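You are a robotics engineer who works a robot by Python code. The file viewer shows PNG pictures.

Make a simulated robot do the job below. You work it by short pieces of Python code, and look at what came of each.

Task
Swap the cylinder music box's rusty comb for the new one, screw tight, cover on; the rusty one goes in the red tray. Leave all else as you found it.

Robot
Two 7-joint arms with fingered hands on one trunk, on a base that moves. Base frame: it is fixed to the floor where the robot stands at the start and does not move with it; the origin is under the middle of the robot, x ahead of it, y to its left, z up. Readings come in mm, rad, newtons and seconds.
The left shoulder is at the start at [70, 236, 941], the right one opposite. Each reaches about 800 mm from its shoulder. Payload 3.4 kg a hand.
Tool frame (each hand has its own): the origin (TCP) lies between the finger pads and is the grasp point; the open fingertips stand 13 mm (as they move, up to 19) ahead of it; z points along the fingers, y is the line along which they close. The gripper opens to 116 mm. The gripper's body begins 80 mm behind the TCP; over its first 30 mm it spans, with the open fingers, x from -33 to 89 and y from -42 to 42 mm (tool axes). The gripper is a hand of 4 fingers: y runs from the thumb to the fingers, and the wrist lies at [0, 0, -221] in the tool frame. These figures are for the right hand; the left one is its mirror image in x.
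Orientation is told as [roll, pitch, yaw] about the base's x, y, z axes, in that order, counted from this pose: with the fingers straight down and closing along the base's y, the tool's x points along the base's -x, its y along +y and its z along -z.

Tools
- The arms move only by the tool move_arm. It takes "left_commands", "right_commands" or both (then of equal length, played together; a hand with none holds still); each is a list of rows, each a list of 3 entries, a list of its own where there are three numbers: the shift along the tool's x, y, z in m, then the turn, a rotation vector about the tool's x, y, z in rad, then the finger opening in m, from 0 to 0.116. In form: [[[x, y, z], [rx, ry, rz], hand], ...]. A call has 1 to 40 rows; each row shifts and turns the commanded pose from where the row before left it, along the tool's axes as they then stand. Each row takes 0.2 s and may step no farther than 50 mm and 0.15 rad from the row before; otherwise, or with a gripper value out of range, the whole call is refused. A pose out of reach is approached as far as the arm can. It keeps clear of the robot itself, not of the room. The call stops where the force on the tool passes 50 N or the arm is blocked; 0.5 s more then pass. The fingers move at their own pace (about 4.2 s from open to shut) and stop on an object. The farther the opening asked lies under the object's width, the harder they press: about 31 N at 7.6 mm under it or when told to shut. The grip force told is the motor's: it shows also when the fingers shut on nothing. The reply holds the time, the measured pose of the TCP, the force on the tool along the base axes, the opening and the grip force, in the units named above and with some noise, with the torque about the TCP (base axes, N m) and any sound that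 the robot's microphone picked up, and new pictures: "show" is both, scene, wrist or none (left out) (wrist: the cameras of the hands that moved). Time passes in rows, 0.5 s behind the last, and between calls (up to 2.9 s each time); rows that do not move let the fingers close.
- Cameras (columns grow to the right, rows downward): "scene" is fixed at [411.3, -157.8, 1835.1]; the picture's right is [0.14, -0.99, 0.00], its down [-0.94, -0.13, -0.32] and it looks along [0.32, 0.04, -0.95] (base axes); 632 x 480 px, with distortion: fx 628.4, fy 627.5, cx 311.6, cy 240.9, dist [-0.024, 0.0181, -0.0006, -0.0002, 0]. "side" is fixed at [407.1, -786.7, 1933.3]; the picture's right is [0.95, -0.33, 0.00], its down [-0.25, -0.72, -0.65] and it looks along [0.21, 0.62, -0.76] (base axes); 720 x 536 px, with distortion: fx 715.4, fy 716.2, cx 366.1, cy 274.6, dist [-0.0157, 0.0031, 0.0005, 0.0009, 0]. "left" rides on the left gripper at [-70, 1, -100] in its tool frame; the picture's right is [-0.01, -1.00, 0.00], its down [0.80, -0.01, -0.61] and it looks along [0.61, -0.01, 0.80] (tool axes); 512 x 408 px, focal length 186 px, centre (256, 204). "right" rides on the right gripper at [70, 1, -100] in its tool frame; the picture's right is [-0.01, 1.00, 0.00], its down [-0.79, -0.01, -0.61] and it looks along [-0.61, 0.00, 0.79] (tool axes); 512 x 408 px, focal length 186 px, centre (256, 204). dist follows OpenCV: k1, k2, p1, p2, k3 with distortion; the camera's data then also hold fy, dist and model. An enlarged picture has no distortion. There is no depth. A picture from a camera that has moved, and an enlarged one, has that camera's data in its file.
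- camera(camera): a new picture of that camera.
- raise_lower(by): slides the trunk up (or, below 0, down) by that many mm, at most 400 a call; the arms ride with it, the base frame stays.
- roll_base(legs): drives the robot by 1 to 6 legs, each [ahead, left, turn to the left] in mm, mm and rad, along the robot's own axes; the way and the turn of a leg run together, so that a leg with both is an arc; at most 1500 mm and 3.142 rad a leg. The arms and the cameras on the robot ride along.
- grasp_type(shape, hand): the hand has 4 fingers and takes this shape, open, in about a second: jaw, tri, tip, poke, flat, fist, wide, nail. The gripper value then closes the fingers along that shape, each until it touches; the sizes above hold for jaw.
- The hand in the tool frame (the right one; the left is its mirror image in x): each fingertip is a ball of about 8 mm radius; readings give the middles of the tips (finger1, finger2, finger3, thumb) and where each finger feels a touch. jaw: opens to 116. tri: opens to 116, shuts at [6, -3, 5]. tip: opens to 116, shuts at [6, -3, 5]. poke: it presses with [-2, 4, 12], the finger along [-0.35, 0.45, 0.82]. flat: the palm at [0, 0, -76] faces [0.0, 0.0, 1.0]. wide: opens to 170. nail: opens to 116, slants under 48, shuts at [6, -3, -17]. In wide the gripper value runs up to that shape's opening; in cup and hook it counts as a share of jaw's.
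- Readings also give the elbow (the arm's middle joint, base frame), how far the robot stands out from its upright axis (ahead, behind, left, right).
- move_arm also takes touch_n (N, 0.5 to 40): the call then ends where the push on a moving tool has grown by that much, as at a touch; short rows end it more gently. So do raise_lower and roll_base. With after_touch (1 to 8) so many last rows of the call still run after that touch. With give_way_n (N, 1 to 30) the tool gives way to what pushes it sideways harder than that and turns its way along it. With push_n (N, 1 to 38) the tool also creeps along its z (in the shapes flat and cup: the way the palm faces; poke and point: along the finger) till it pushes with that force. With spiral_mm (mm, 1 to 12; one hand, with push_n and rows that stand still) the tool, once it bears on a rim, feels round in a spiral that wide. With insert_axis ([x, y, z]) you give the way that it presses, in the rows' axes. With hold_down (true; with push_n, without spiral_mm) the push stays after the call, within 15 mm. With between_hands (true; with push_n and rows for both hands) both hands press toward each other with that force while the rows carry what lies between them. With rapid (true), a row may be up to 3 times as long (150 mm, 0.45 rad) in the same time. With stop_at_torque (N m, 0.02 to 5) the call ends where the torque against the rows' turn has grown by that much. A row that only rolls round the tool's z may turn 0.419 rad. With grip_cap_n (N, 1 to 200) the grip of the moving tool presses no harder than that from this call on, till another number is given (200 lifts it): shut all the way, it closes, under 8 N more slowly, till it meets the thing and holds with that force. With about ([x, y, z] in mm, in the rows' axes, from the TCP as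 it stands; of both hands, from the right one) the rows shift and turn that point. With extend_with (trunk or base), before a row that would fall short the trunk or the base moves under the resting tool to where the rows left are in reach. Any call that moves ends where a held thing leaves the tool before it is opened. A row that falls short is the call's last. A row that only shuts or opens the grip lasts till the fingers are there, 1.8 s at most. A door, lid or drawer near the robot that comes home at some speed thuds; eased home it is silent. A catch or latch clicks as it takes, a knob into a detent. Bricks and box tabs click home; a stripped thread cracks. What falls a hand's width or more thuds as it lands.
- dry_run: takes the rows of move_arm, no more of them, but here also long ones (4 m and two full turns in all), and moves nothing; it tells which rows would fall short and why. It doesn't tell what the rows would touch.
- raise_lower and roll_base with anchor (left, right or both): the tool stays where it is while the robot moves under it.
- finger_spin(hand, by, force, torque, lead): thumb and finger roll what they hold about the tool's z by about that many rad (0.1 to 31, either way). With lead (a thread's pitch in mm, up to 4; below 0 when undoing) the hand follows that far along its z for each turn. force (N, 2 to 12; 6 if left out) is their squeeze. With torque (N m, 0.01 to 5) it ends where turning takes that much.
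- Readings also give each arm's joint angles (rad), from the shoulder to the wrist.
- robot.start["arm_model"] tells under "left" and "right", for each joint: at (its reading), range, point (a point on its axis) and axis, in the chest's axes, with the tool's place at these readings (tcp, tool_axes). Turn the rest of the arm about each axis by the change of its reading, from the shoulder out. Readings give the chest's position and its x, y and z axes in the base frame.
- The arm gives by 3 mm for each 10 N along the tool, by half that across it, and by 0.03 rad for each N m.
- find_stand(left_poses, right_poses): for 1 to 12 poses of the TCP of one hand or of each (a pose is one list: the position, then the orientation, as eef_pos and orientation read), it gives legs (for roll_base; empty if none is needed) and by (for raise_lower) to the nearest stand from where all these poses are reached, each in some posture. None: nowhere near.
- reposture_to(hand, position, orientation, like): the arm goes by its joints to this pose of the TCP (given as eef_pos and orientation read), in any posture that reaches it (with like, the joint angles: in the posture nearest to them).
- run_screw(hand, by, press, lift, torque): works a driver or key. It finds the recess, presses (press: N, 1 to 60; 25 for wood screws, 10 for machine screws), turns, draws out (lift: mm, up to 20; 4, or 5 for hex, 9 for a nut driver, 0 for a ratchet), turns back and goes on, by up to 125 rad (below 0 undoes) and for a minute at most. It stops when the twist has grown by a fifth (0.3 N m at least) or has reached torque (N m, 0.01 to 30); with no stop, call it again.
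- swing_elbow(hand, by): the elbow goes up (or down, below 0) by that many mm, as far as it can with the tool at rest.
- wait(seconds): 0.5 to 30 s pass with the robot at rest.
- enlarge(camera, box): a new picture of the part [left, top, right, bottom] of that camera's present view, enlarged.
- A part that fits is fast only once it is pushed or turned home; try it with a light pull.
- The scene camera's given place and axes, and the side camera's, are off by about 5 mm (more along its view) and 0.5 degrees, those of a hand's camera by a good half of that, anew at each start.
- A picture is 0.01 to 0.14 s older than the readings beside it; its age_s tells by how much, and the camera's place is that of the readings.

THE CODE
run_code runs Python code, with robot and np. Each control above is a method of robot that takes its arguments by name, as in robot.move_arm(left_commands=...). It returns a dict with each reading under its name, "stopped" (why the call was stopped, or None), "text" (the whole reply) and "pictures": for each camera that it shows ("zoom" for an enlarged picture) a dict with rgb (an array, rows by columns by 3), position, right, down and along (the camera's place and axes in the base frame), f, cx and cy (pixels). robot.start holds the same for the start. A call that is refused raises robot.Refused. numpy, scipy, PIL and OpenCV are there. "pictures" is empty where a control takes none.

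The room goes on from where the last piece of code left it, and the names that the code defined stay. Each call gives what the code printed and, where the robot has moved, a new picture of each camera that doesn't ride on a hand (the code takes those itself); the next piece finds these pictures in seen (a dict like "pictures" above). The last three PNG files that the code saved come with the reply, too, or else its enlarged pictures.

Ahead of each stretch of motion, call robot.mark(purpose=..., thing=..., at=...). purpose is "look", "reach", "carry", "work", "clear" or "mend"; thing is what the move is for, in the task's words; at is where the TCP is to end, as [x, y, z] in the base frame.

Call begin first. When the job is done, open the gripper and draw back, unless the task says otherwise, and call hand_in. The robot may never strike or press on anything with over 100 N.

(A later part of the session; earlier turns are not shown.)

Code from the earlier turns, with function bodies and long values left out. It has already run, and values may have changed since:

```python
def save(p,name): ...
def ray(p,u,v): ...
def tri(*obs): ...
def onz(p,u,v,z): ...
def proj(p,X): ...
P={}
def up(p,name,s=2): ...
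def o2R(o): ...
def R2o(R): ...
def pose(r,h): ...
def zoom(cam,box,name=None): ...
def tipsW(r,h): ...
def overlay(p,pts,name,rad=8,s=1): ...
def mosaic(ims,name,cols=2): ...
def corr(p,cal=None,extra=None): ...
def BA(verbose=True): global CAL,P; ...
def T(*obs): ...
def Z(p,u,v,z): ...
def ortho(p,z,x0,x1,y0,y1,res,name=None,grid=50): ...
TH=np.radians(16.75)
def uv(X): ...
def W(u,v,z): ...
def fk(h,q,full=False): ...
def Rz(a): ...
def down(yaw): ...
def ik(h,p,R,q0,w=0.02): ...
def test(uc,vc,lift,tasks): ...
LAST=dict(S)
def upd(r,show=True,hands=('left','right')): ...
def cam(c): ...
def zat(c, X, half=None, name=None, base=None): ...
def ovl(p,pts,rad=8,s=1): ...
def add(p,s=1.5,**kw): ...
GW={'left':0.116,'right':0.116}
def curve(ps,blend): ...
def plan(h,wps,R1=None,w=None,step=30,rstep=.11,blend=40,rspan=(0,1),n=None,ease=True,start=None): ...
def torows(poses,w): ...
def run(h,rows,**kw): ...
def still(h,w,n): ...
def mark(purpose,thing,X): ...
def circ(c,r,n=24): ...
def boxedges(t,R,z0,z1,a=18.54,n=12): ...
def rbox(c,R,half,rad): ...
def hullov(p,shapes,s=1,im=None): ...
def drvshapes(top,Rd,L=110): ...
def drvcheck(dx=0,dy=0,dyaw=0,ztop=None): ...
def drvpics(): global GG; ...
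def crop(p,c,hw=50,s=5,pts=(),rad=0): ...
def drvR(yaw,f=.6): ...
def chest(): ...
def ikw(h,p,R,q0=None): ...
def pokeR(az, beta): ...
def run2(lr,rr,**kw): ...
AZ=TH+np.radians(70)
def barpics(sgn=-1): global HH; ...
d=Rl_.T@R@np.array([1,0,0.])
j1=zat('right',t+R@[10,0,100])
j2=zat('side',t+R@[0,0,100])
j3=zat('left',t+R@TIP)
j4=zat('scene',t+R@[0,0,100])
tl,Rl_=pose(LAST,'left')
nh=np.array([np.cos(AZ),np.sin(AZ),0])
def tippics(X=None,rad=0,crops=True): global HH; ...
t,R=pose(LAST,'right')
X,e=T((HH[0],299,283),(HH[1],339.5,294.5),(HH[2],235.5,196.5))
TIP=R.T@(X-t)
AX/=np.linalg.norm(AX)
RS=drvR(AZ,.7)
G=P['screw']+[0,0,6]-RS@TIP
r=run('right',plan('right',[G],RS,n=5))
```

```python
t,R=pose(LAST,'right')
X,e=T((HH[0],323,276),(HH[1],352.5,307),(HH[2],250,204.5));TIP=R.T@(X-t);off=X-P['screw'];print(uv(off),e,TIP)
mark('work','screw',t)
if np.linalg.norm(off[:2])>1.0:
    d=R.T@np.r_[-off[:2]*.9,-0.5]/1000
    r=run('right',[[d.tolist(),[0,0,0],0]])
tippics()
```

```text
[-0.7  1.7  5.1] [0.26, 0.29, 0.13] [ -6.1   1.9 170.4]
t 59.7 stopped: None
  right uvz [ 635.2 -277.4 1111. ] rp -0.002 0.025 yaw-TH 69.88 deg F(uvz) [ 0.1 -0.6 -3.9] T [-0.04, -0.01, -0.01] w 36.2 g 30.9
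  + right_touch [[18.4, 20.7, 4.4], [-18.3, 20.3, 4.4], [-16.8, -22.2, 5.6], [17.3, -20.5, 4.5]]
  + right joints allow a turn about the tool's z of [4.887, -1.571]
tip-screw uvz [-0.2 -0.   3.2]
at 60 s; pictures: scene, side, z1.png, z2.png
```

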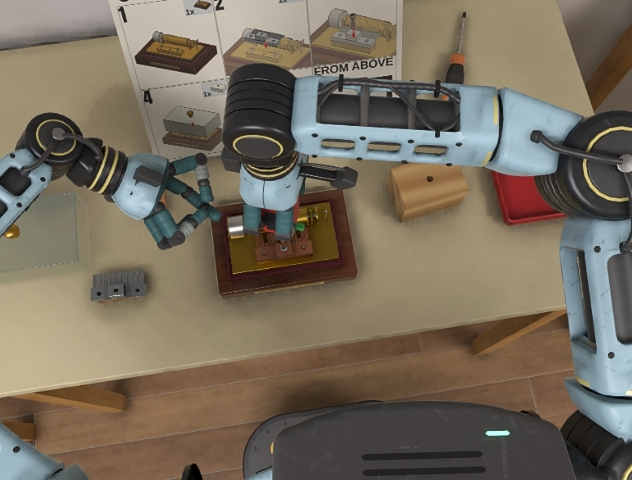

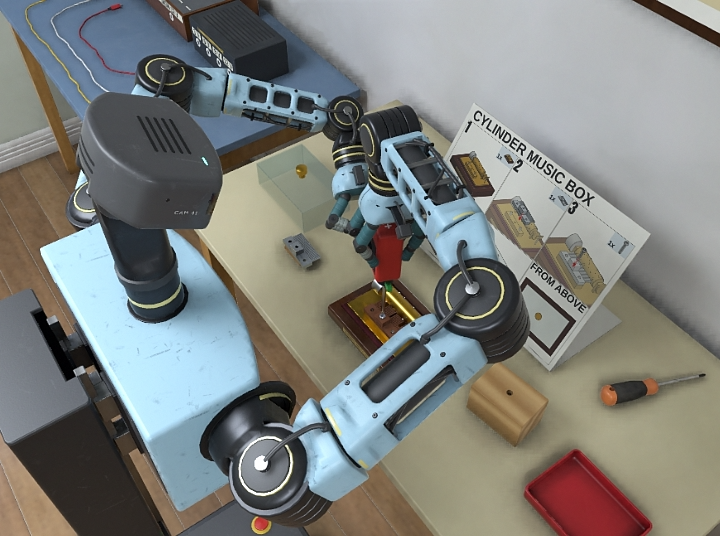

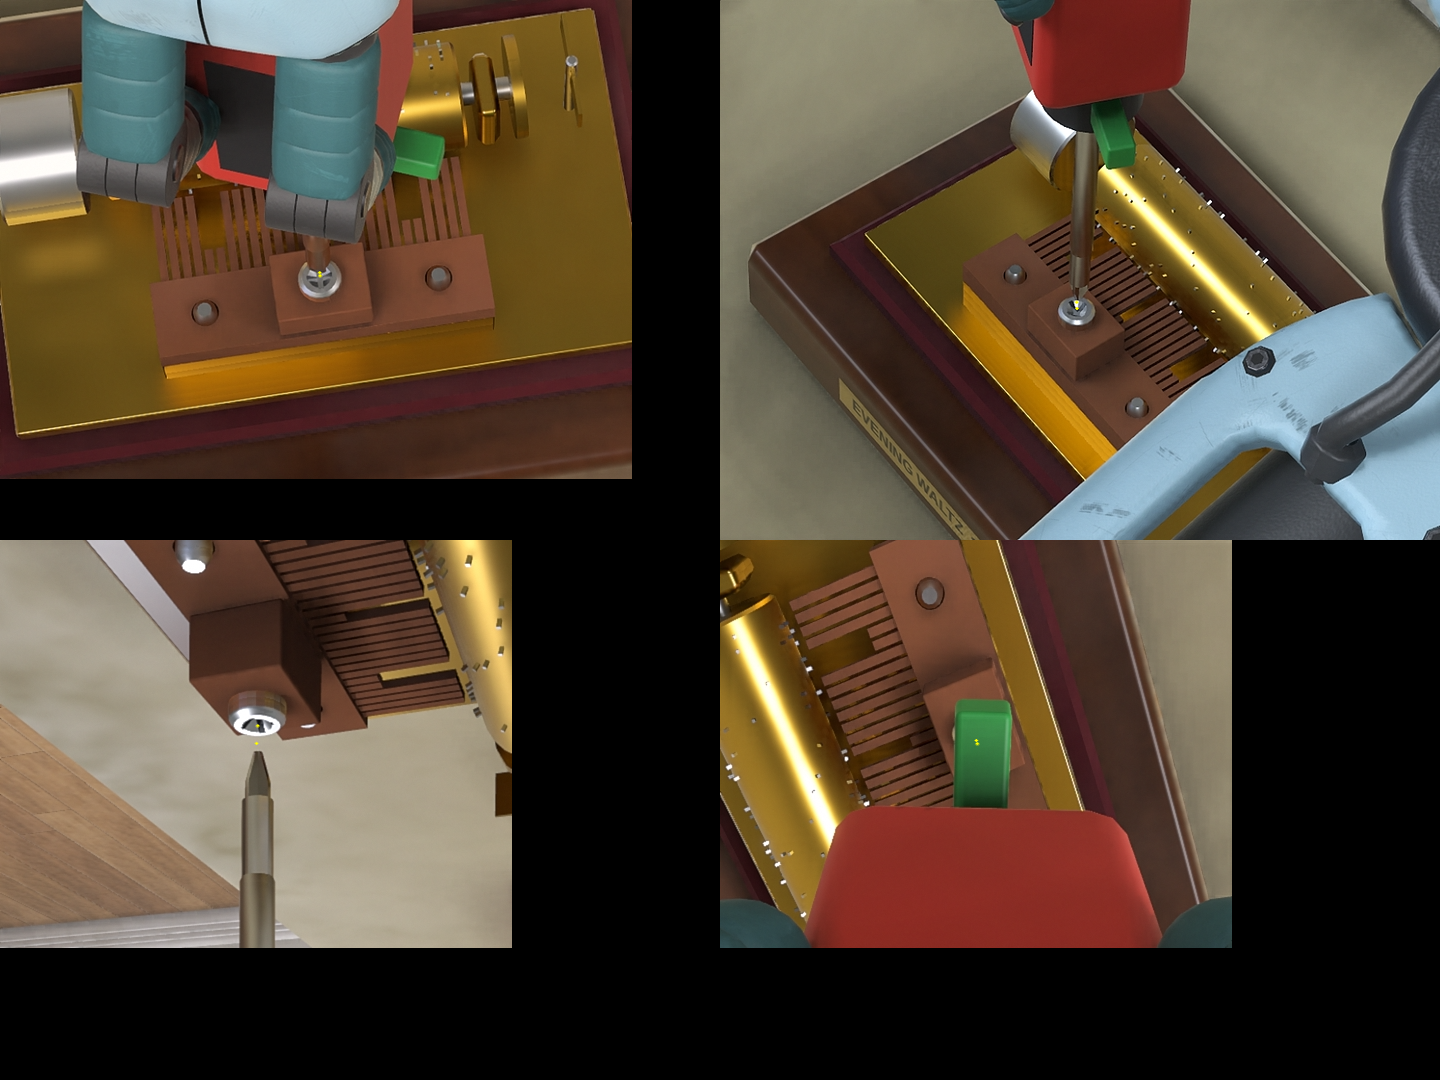

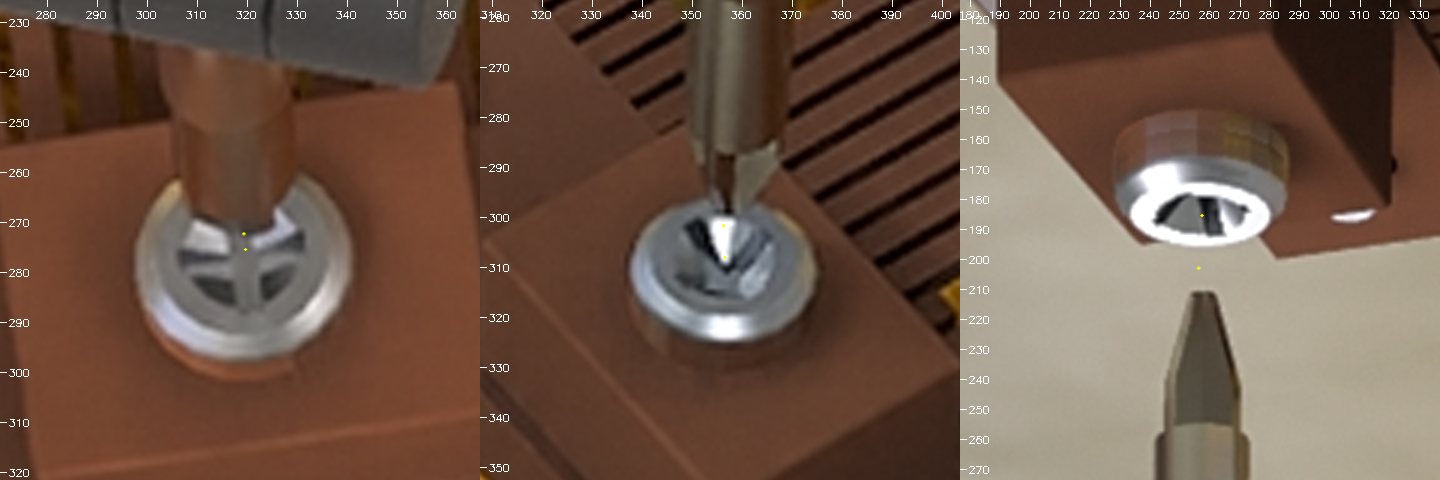

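```python
r=upd(robot.run_screw(hand='right',by=-110,press=14,lift=4),hands=('right',));print(r['right_fingertips'])
tippics()
```

```text
t 139.7 stopped: it comes no further out
  right uvz [ 636.4 -272.  1109.7] rp 0.010 0.051 yaw-TH 69.77 deg F(uvz) [-0.  -0.7 -3.6] T [0.07, -0.01, 0.02] w 37.0 g 31.3
  + right_touch [[17.3, 22.0, 3.6], [-18.0, 20.6, 3.4], [-17.2, -20.6, 5.3], [18.6, -20.0, 5.0]]
  + turned 0.0
[[19.3, 25.7, 3.4], [-19.1, 24.4, 4.1], [-18.5, -26.9, 4.8], [19.6, -24.3, 3.9]]
tip-screw uvz [-2.4  2.   2. ]
at 140 s; pictures: scene, side, z1.png, z2.png
```

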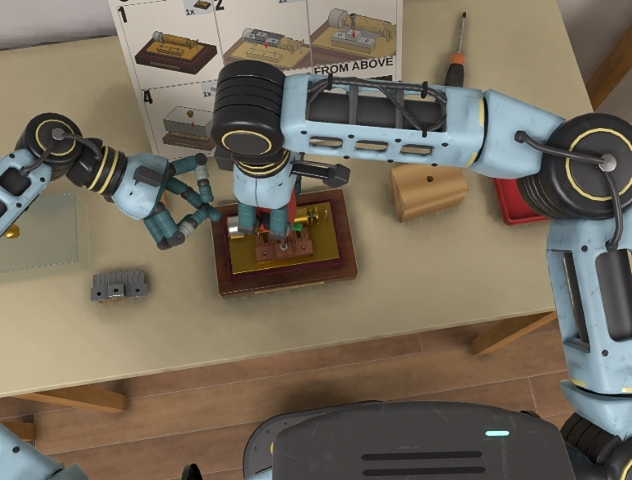

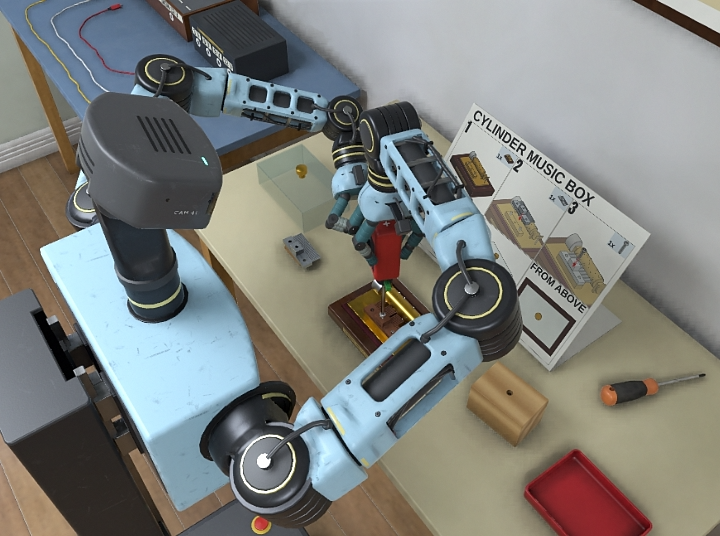

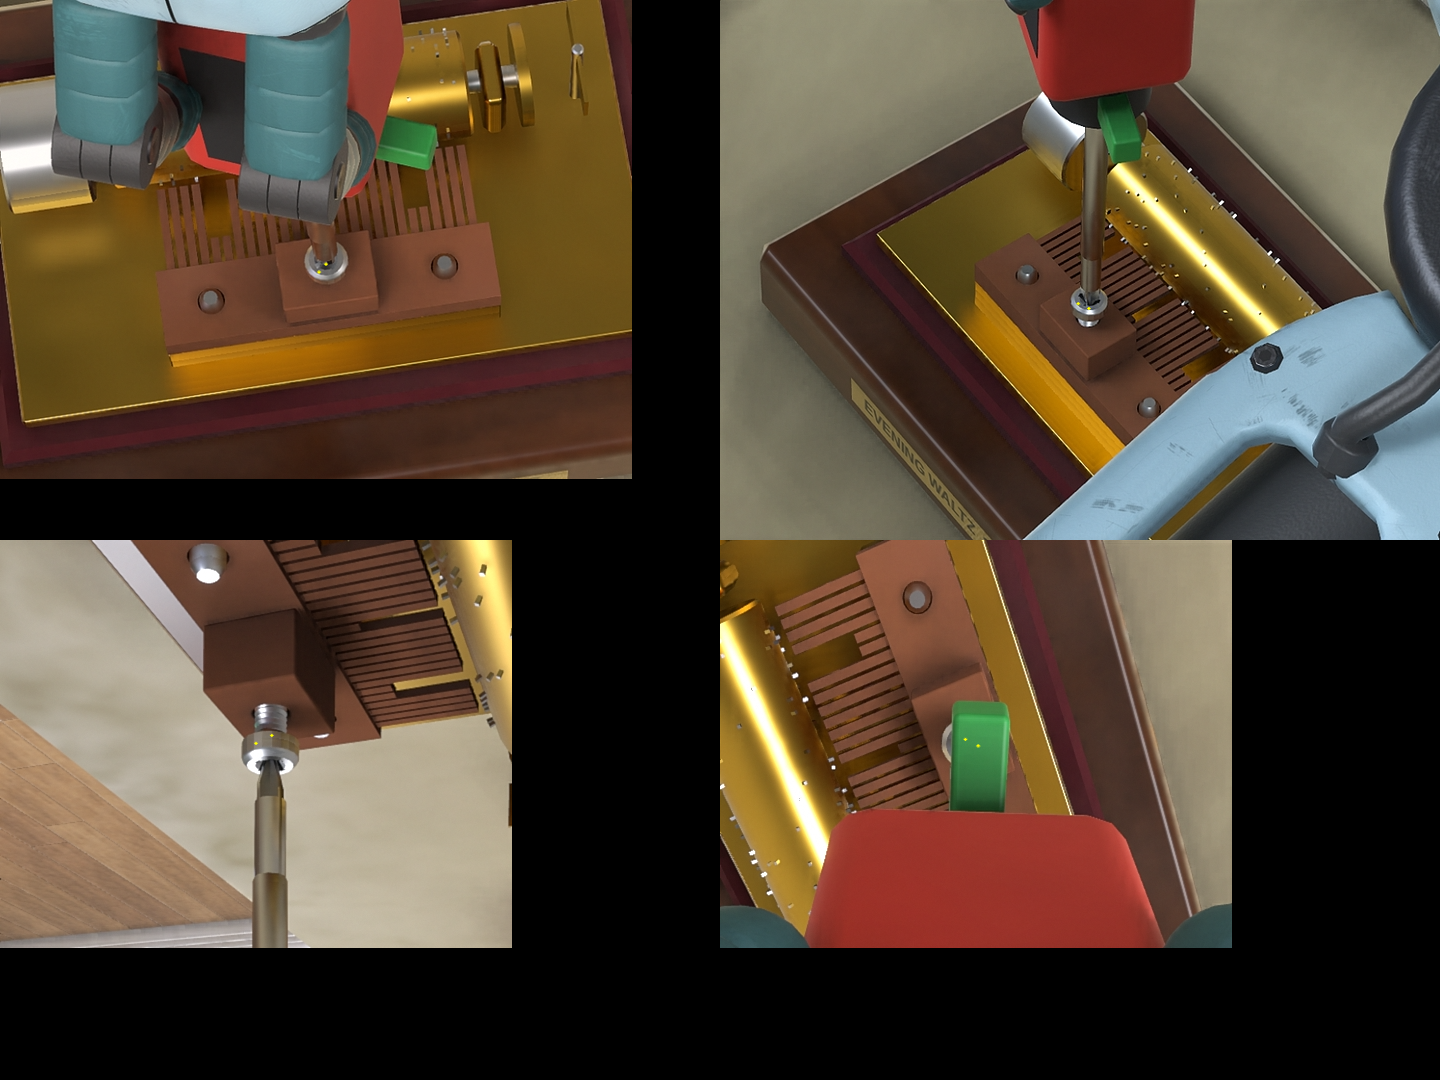

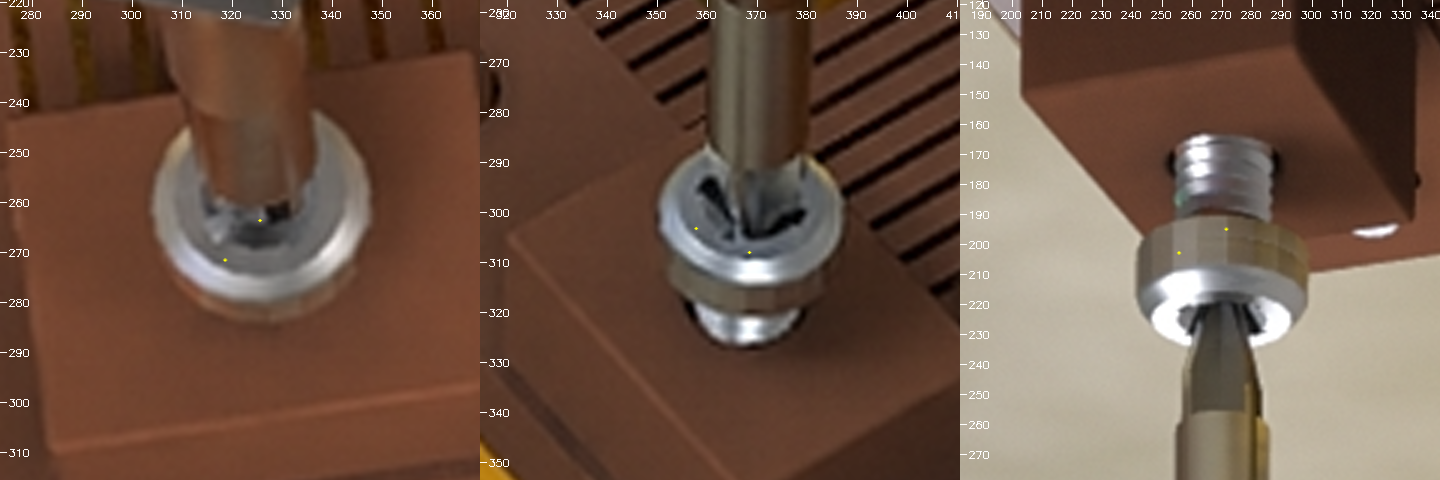

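```python
def wrows(h,steps,w=None):
    _,R=pose(LAST,h);return [[(R.T@np.array(s,float)/1000).tolist(),[0,0,0],GW[h] if w is None else w] for s in steps]
t,R=pose(LAST,'right');UNS=(t,R)
Xh,e=T((HH[0],326,258),(HH[1],369,298),(HH[2],270.5,224.5));print('head',uv(Xh),e,R.T@(Xh-t))
mark('carry','screw',t+[0,0,50])
r=run('right',wrows('right',[[0,0,d] for d in(.8,1.2,1.5,1.5,2,2)]))
tippics()
```

```text
head [ 634.2 -275.5  942.7] [0.05, 0.01, 0.05] [ -4.4  -0.9 167. ]
t 141.3 stopped: None
  right uvz [ 637.9 -274.2 1118.8] rp 0.010 0.051 yaw-TH 69.77 deg F(uvz) [-0.7  0.4 -3.7] T [-0.03, 0.0, -0.01] w 37.0 g 31.4
  + right_touch [[16.6, 22.5, 3.1], [-17.8, 20.9, 3.7], [-17.3, -20.8, 5.2], [19.6, -19.9, 4.4]]
  + right joints allow a turn about the tool's z of [4.887, -1.571]
tip-screw uvz [-0.9 -0.2 11.1]
at 141 s; pictures: scene, side, z1.png, z2.png
```

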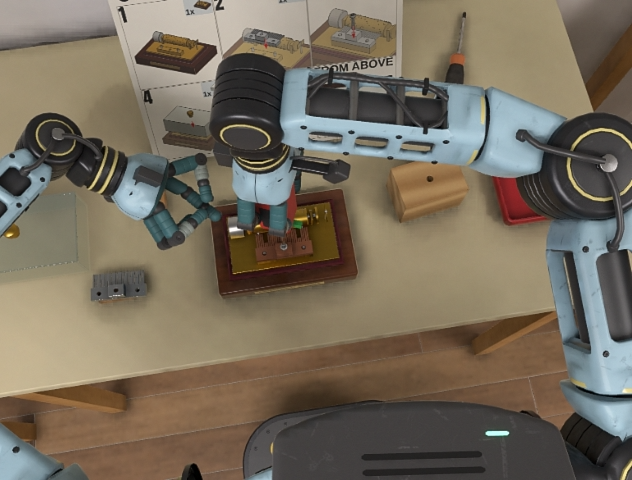

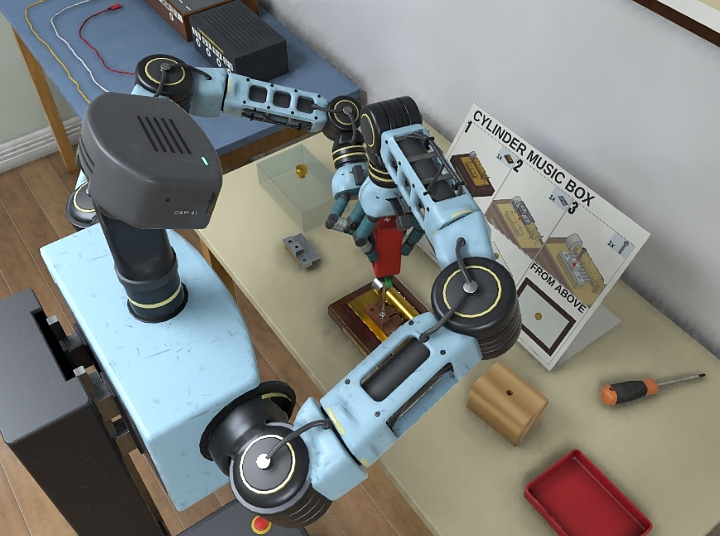

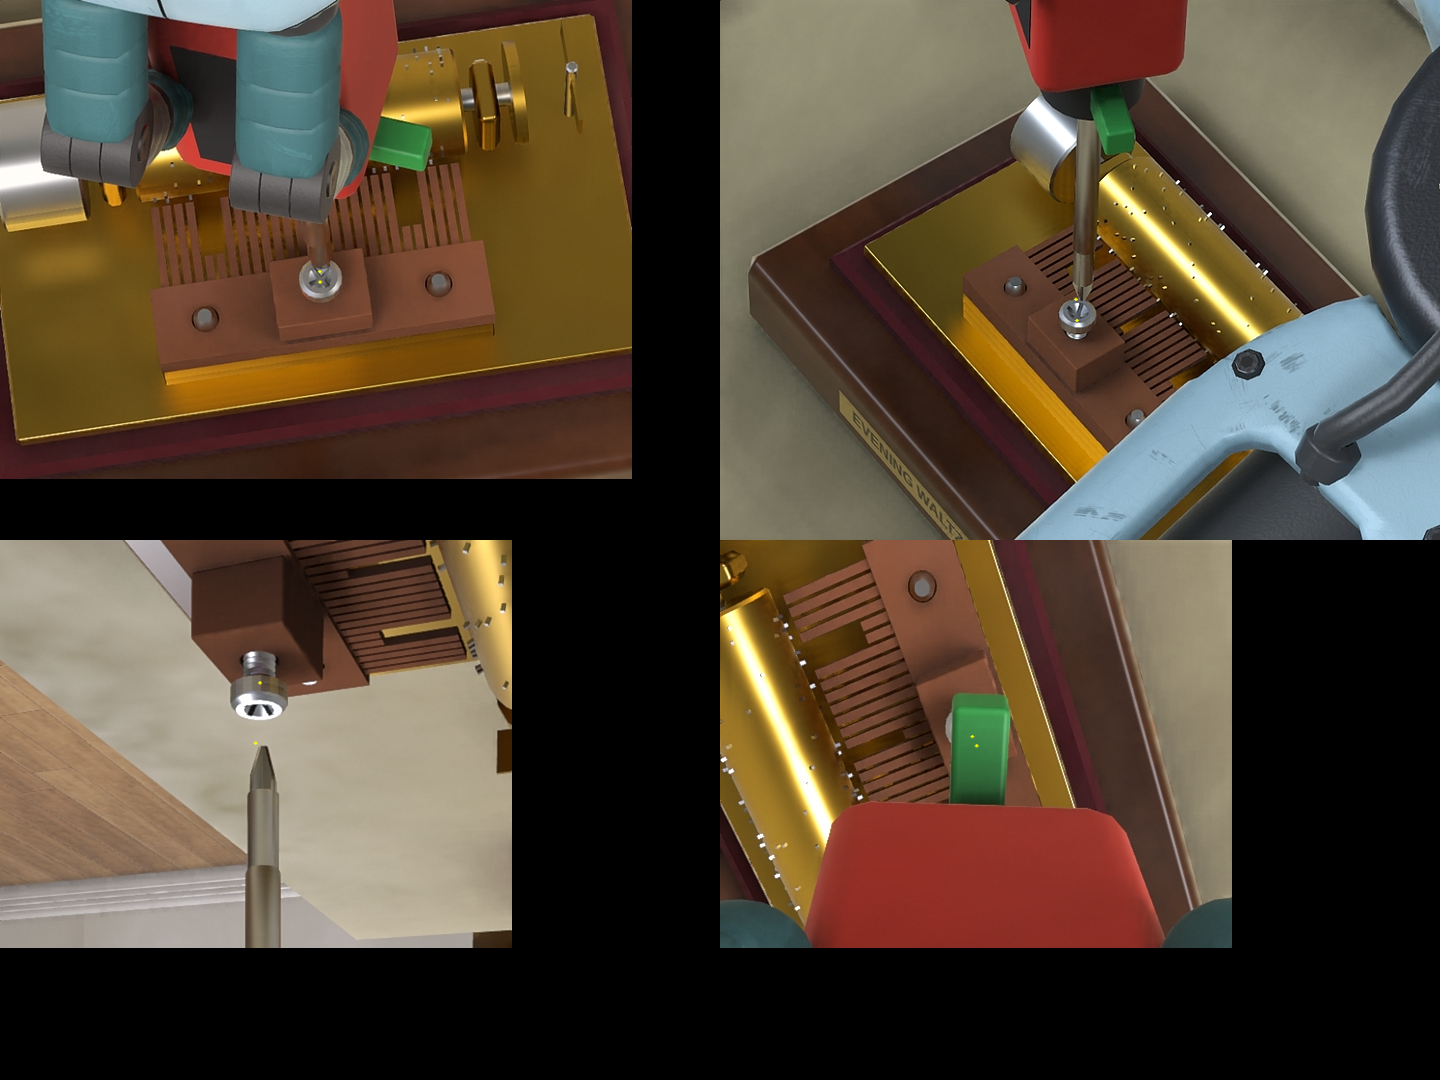

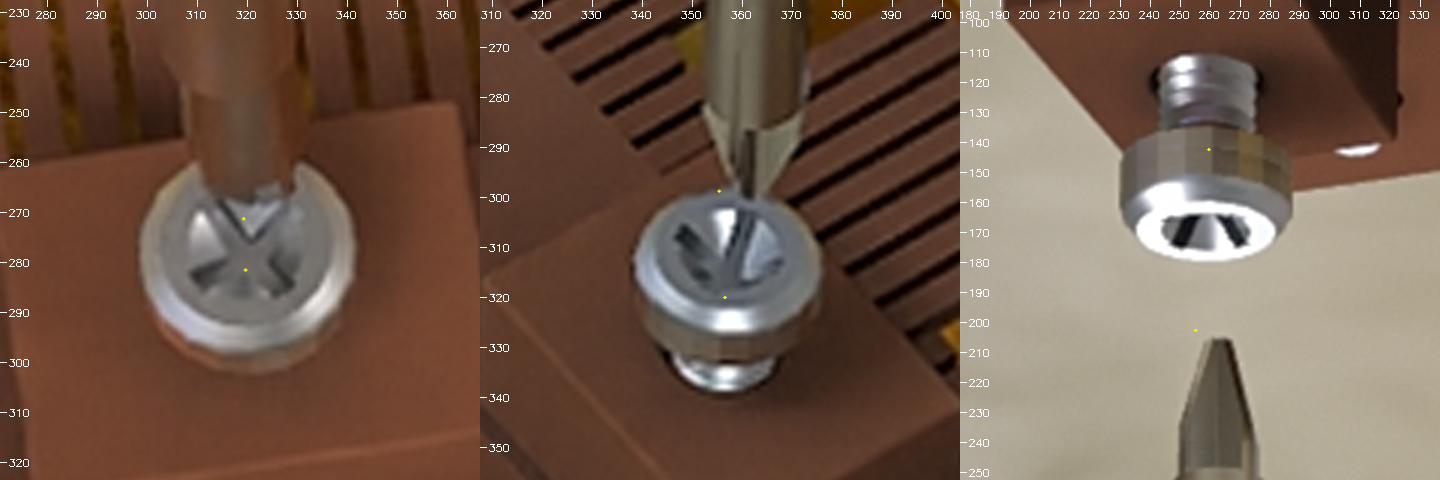

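```python
t,R=pose(LAST,'right')
X,e=T((HH[0],320.5,265.5),(HH[1],361.5,299),(HH[2],263,205));TIP=R.T@(X-t)
Xh,e2=T((HH[0],320.3,276.5),(HH[1],357.3,311),(HH[2],258.7,169.5));print(uv(Xh),e2,'tip-head',uv(X-Xh),e,TIP)
k1=zat('left',X+[0,0,55],75);k2=zat('side',X+[0,0,55])
def axpts(top): return [t+R@(TIP+(np.array(top)-TIP)*s) for s in np.linspace(0,.5,12)]
mosaic([ovl(k1,axpts([-1,0,4]),0,2),ovl(k2,axpts([-1,0,4]),0,2)[200:1016,400:1100]],'z1.png')
```

```text
[ 634.2 -275.6  942.2] [0.06, 0.05, 0.02] tip-head [ 0.7 -0.7  6.3] [0.3, 0.29, 0.15] [ -5.7   0.4 170.2]
at 141 s; pictures: none, as the robot has not moved
```

View /workdir/runs/start0/z1.png

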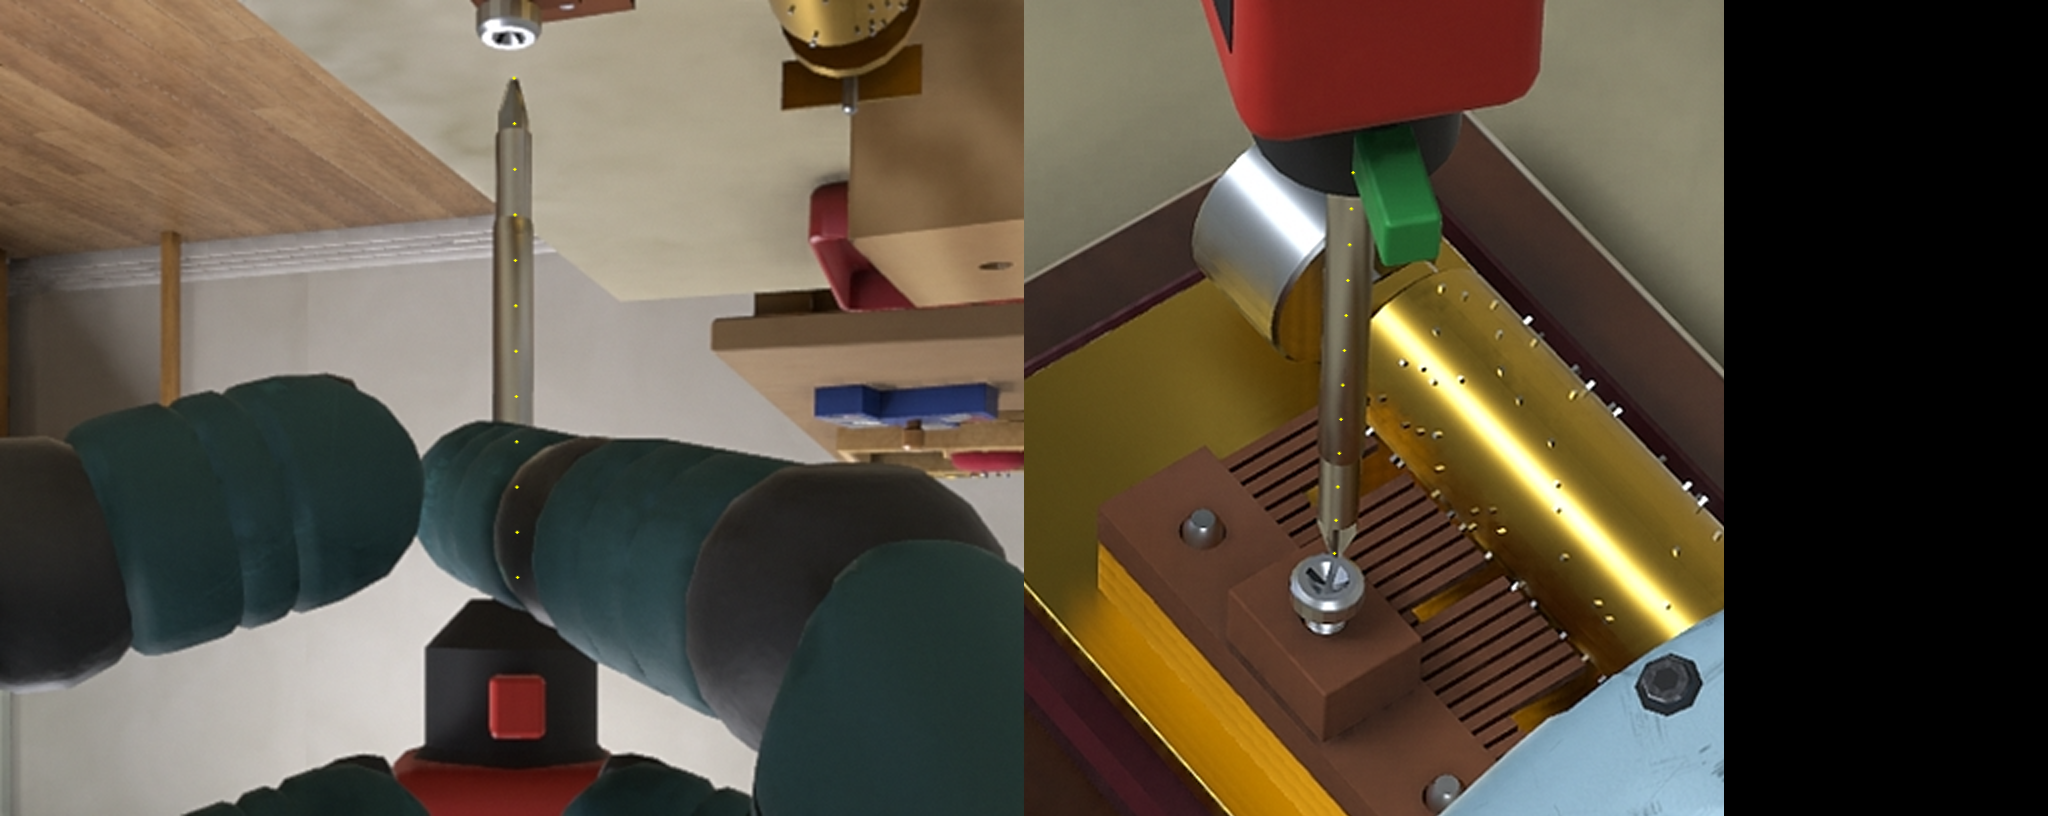

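```python
AX=TIP-[-1,1.5,4];AX/=np.linalg.norm(AX)
RS=drvR(AZ,.9);G=Xh+[0,0,5]-RS@TIP
mark('work','screw',G)
r=run('right',plan('right',[G],RS,n=2))
tippics(Xh)
```

```text
t 142.0 stopped: None
  right uvz [ 634.9 -277.  1115.5] rp 0.004 0.026 yaw-TH 69.77 deg F(uvz) [ 0.7 -0.7 -3.8] T [0.01, 0.0, 0.02] w 37.0 g 31.3
  + right_touch [[16.6, 21.8, 4.1], [-17.8, 20.7, 4.3], [-17.8, -20.9, 5.1], [18.7, -20.2, 3.5]]
  + right joints allow a turn about the tool's z of [4.887, -1.571]
tip-screw uvz [0.1 0.1 3. ]
at 142 s; pictures: scene, side, z1.png, z2.png
```

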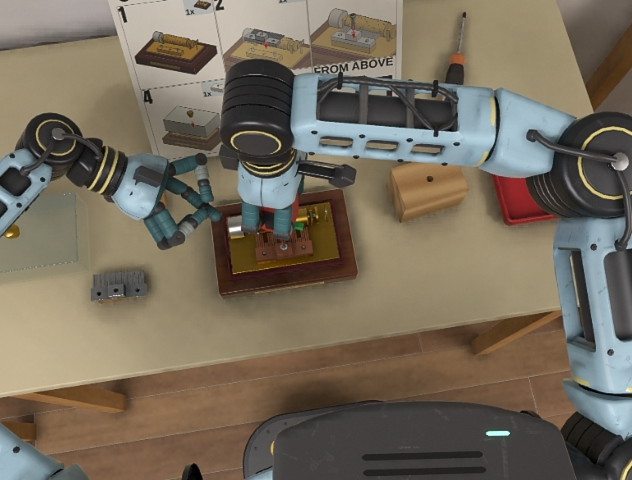

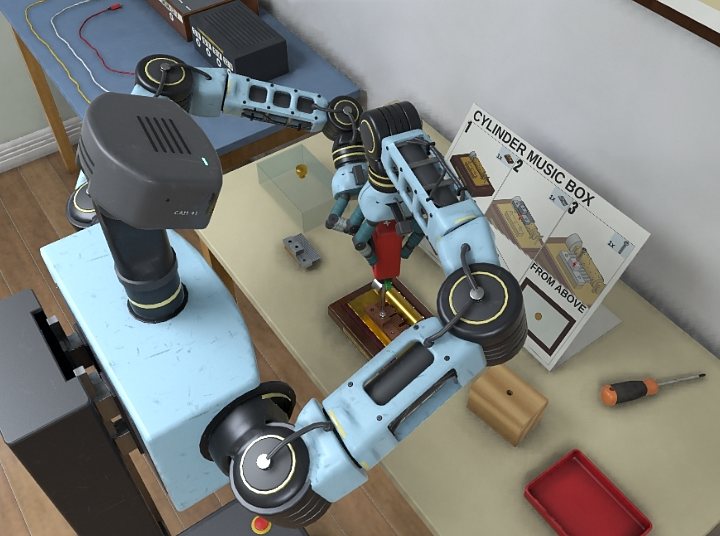

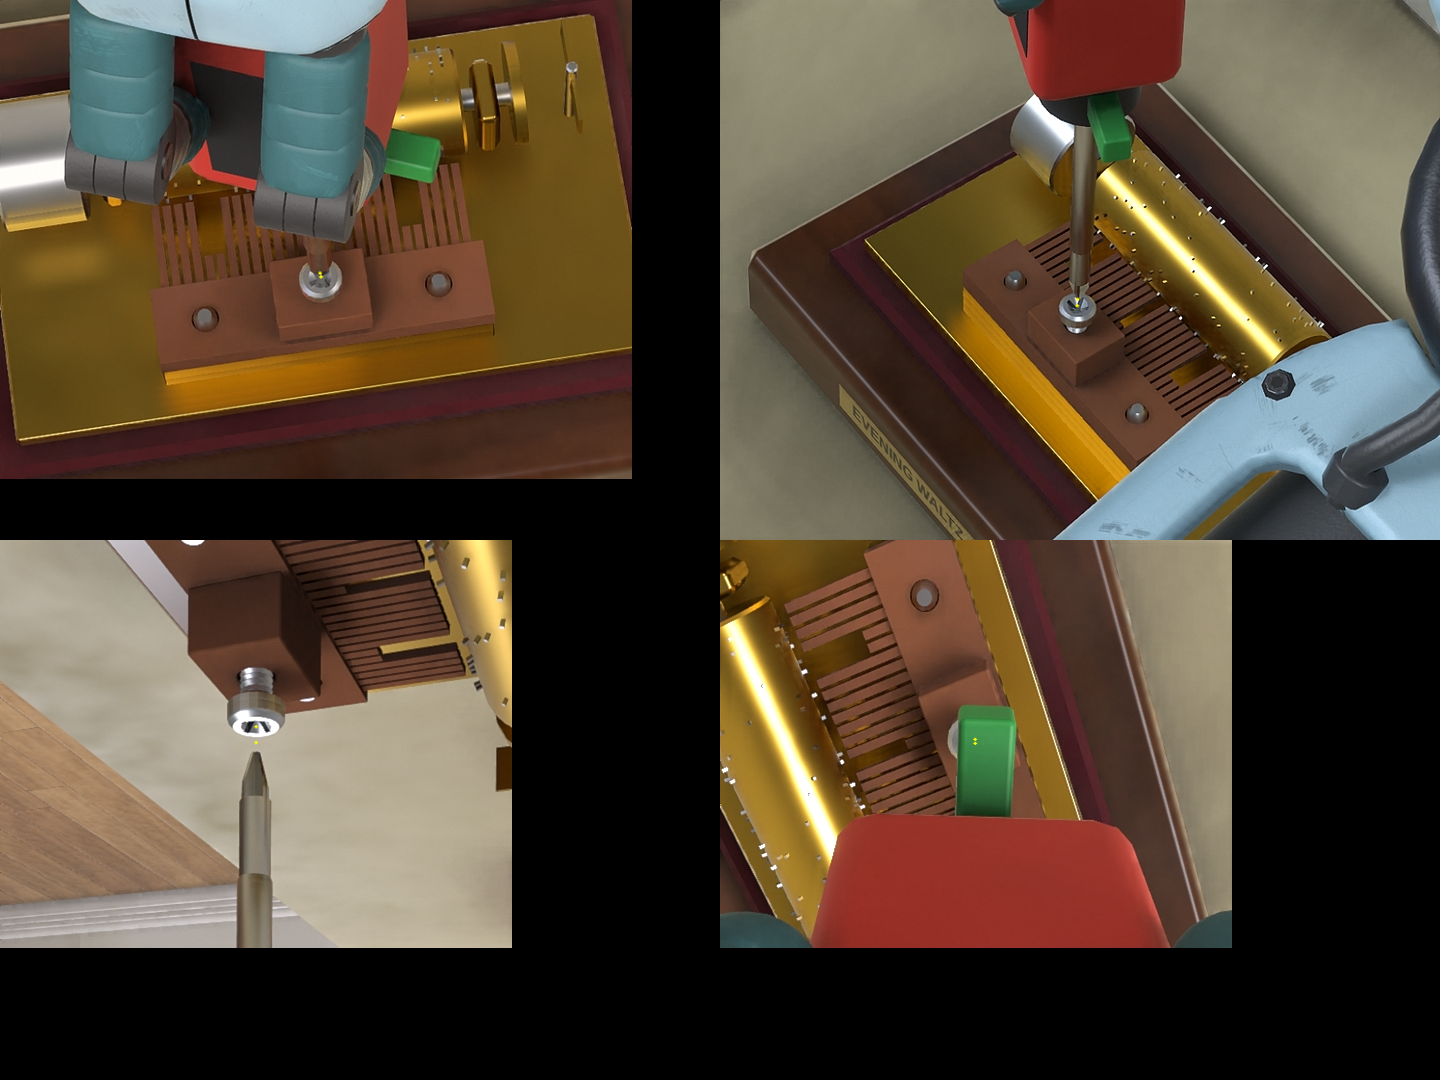

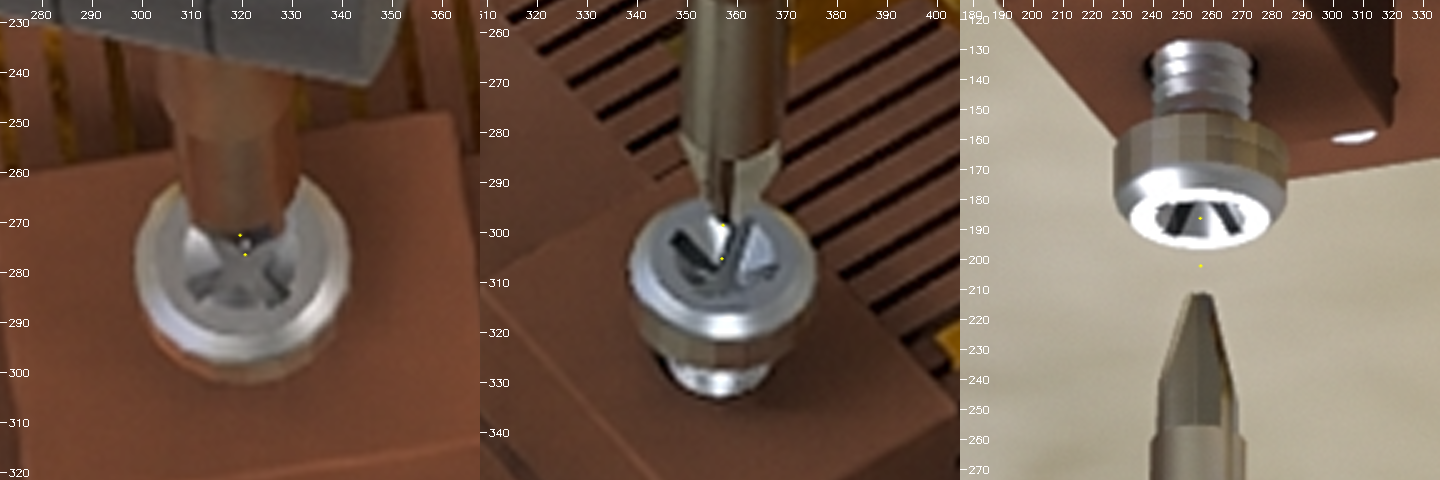

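```python
r=upd(robot.run_screw(hand='right',by=-1,press=5,lift=20),hands=('right',));print(r['right_fingertips'])
tippics(Xh)
```

```text
t 234.9 stopped: the bit has found no recess
  right uvz [ 636.3 -270.2 1111.1] rp -0.027 0.050 yaw-TH 3.70 deg F(uvz) [ 0.  -0.3 -3.3] T [0.02, -0.02, 0.02] w 37.0 g 30.9
  + right_touch [[15.5, 22.2, 4.3], [-17.8, 21.4, 3.7], [-16.8, -20.7, 4.9], [18.5, -19.8, 4.6]]
  + turned 0.0
[[19.3, 25.7, 3.4], [-19.1, 24.4, 4.1], [-18.5, -26.9, 4.8], [19.6, -24.3, 3.9]]
tip-screw uvz [-0.4  1.  -1.3]
at 235 s; pictures: scene, side, z1.png, z2.png
```

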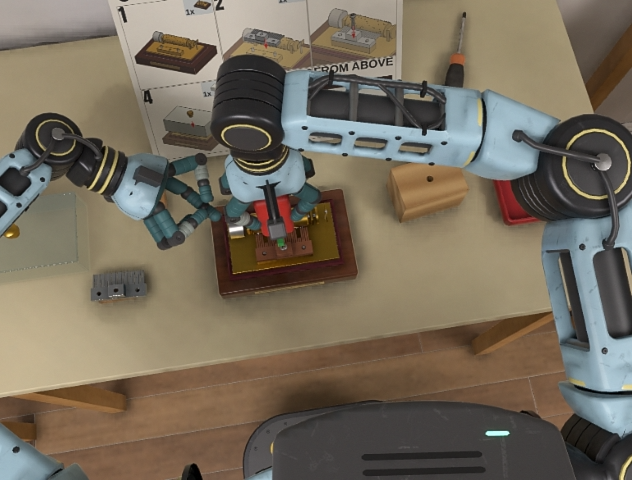

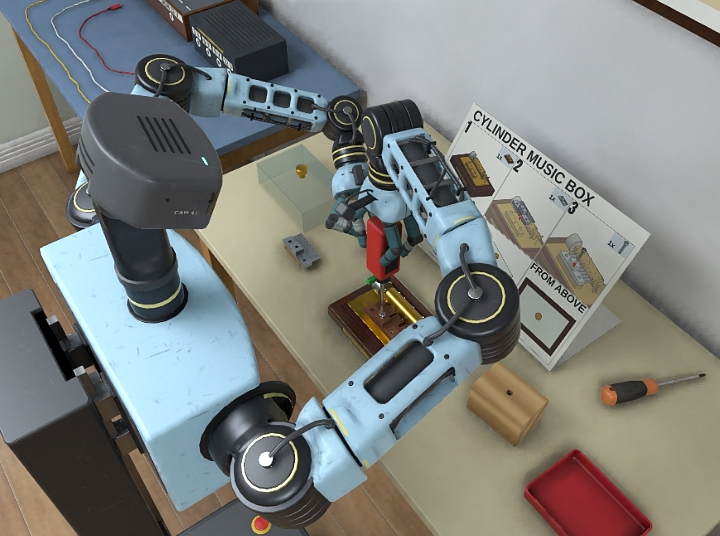

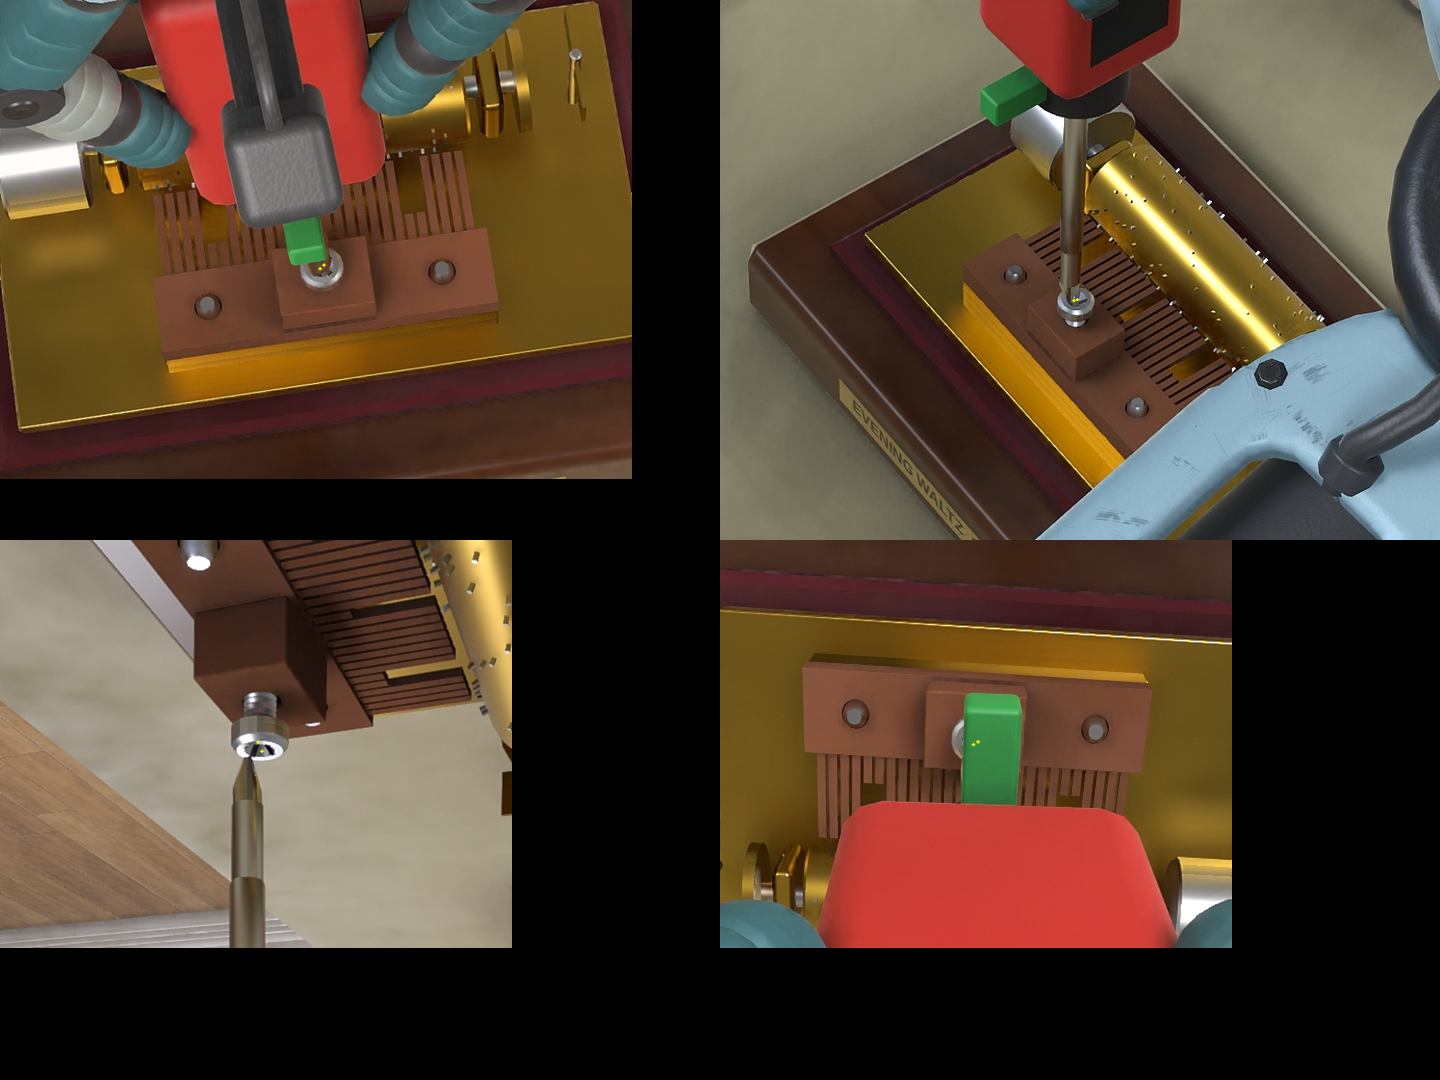

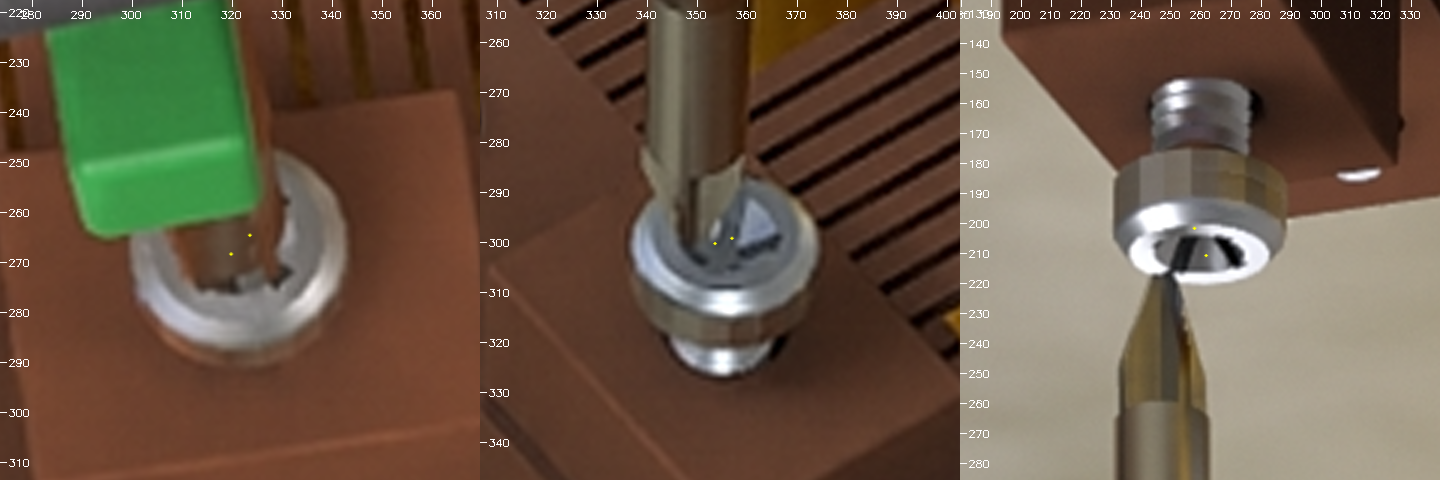

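```python
BALL=np.array([-1.0,0,5.6])
AZG=TH+np.radians(88)
RS=drvR(AZG-np.pi,.7);Gr=P['screw']+[0,0,30]-RS@TIP
Rl=pokeR(AZG,np.radians(28));Gl=Gr+RS@[53,1.2,66]-Rl@BALL
t,R=pose(LAST,'right');tl,_=pose(LAST,'left')
mark('reach',"direction bar of the electric screwdriver",Gl-RS@[15,0,0])
rr=wrows('right',[[0,0,2],[0,0,5]])+plan('right',[Gr],RS,n=16,start=(t+[0,0,7],R))
lr=plan('left',[Gl+RS@[42,0,0],Gl],Rl,w=0,n=21,rspan=(0,.8),blend=25)
print(robot.dry_run(left_commands=lr,right_commands=rr+still('right',0,3))['text'])
r=run2(lr,rr)
def barpics(E):
    global HH
    t,R=pose(LAST,'right');tl,Rl_=pose(LAST,'left');E=t+R@E;b=tl+Rl_@BALL
    HH=[zat('scene',E),zat('side',E),zat('left',E),zat('right',E+R[:,0]*10)]
    mosaic([ovl(h,[E,b],0) for h in HH],'z1.png');print('ball in right tool frame',R.T@(b-t),LAST['left_fingertips'])
barpics([30.5,1.2,66])
```

```text
every row is in reach
left fingertips at the last pose, as now bent (base frame): [[652.0, 1.0, 1069.0], [656.0, -17.0, 1102.0], [681.0, -10.0, 1102.0], [671.0, -27.0, 1072.0]]
right fingertips at the last pose, as now bent (base frame): [[704.0, -53.0, 1135.0], [713.0, -90.0, 1134.0], [664.0, -103.0, 1133.0], [656.0, -66.0, 1134.0]]
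t 239.6 stopped: None
  left uvz [ 638.5 -213.9 1078. ] rp 0.005 1.083 yaw-TH 88.16 deg F(uvz) [0.6 0.2 0.7] T [0.02, 0.02, 0.02] w 0.0 g 0.1
  right uvz [ 633.2 -271.8 1138.4] rp 0.005 0.017 yaw-TH -92.09 deg F(uvz) [-0.   0.2 -3.2] T [-0.01, 0.0, -0.02] w 37.0 g 31.5
  + right_touch [[17.2, 21.7, 3.8], [-17.6, 21.2, 3.8], [-17.4, -21.5, 5.5], [18.2, -19.8, 2.9]]
  + left joints allow a turn about the tool's z of [3.316, -3.142]
  + right joints allow a turn about the tool's z of [2.094, -4.363]
ball in right tool frame [52.5  2.9 64.8] [[-19.3, 12.9, -21.6], [19.3, 12.1, -21.4], [19.2, -12.8, -21.7], [-0.7, 0.9, 6.3]]
at 240 s; pictures: scene, side, z1.png
```

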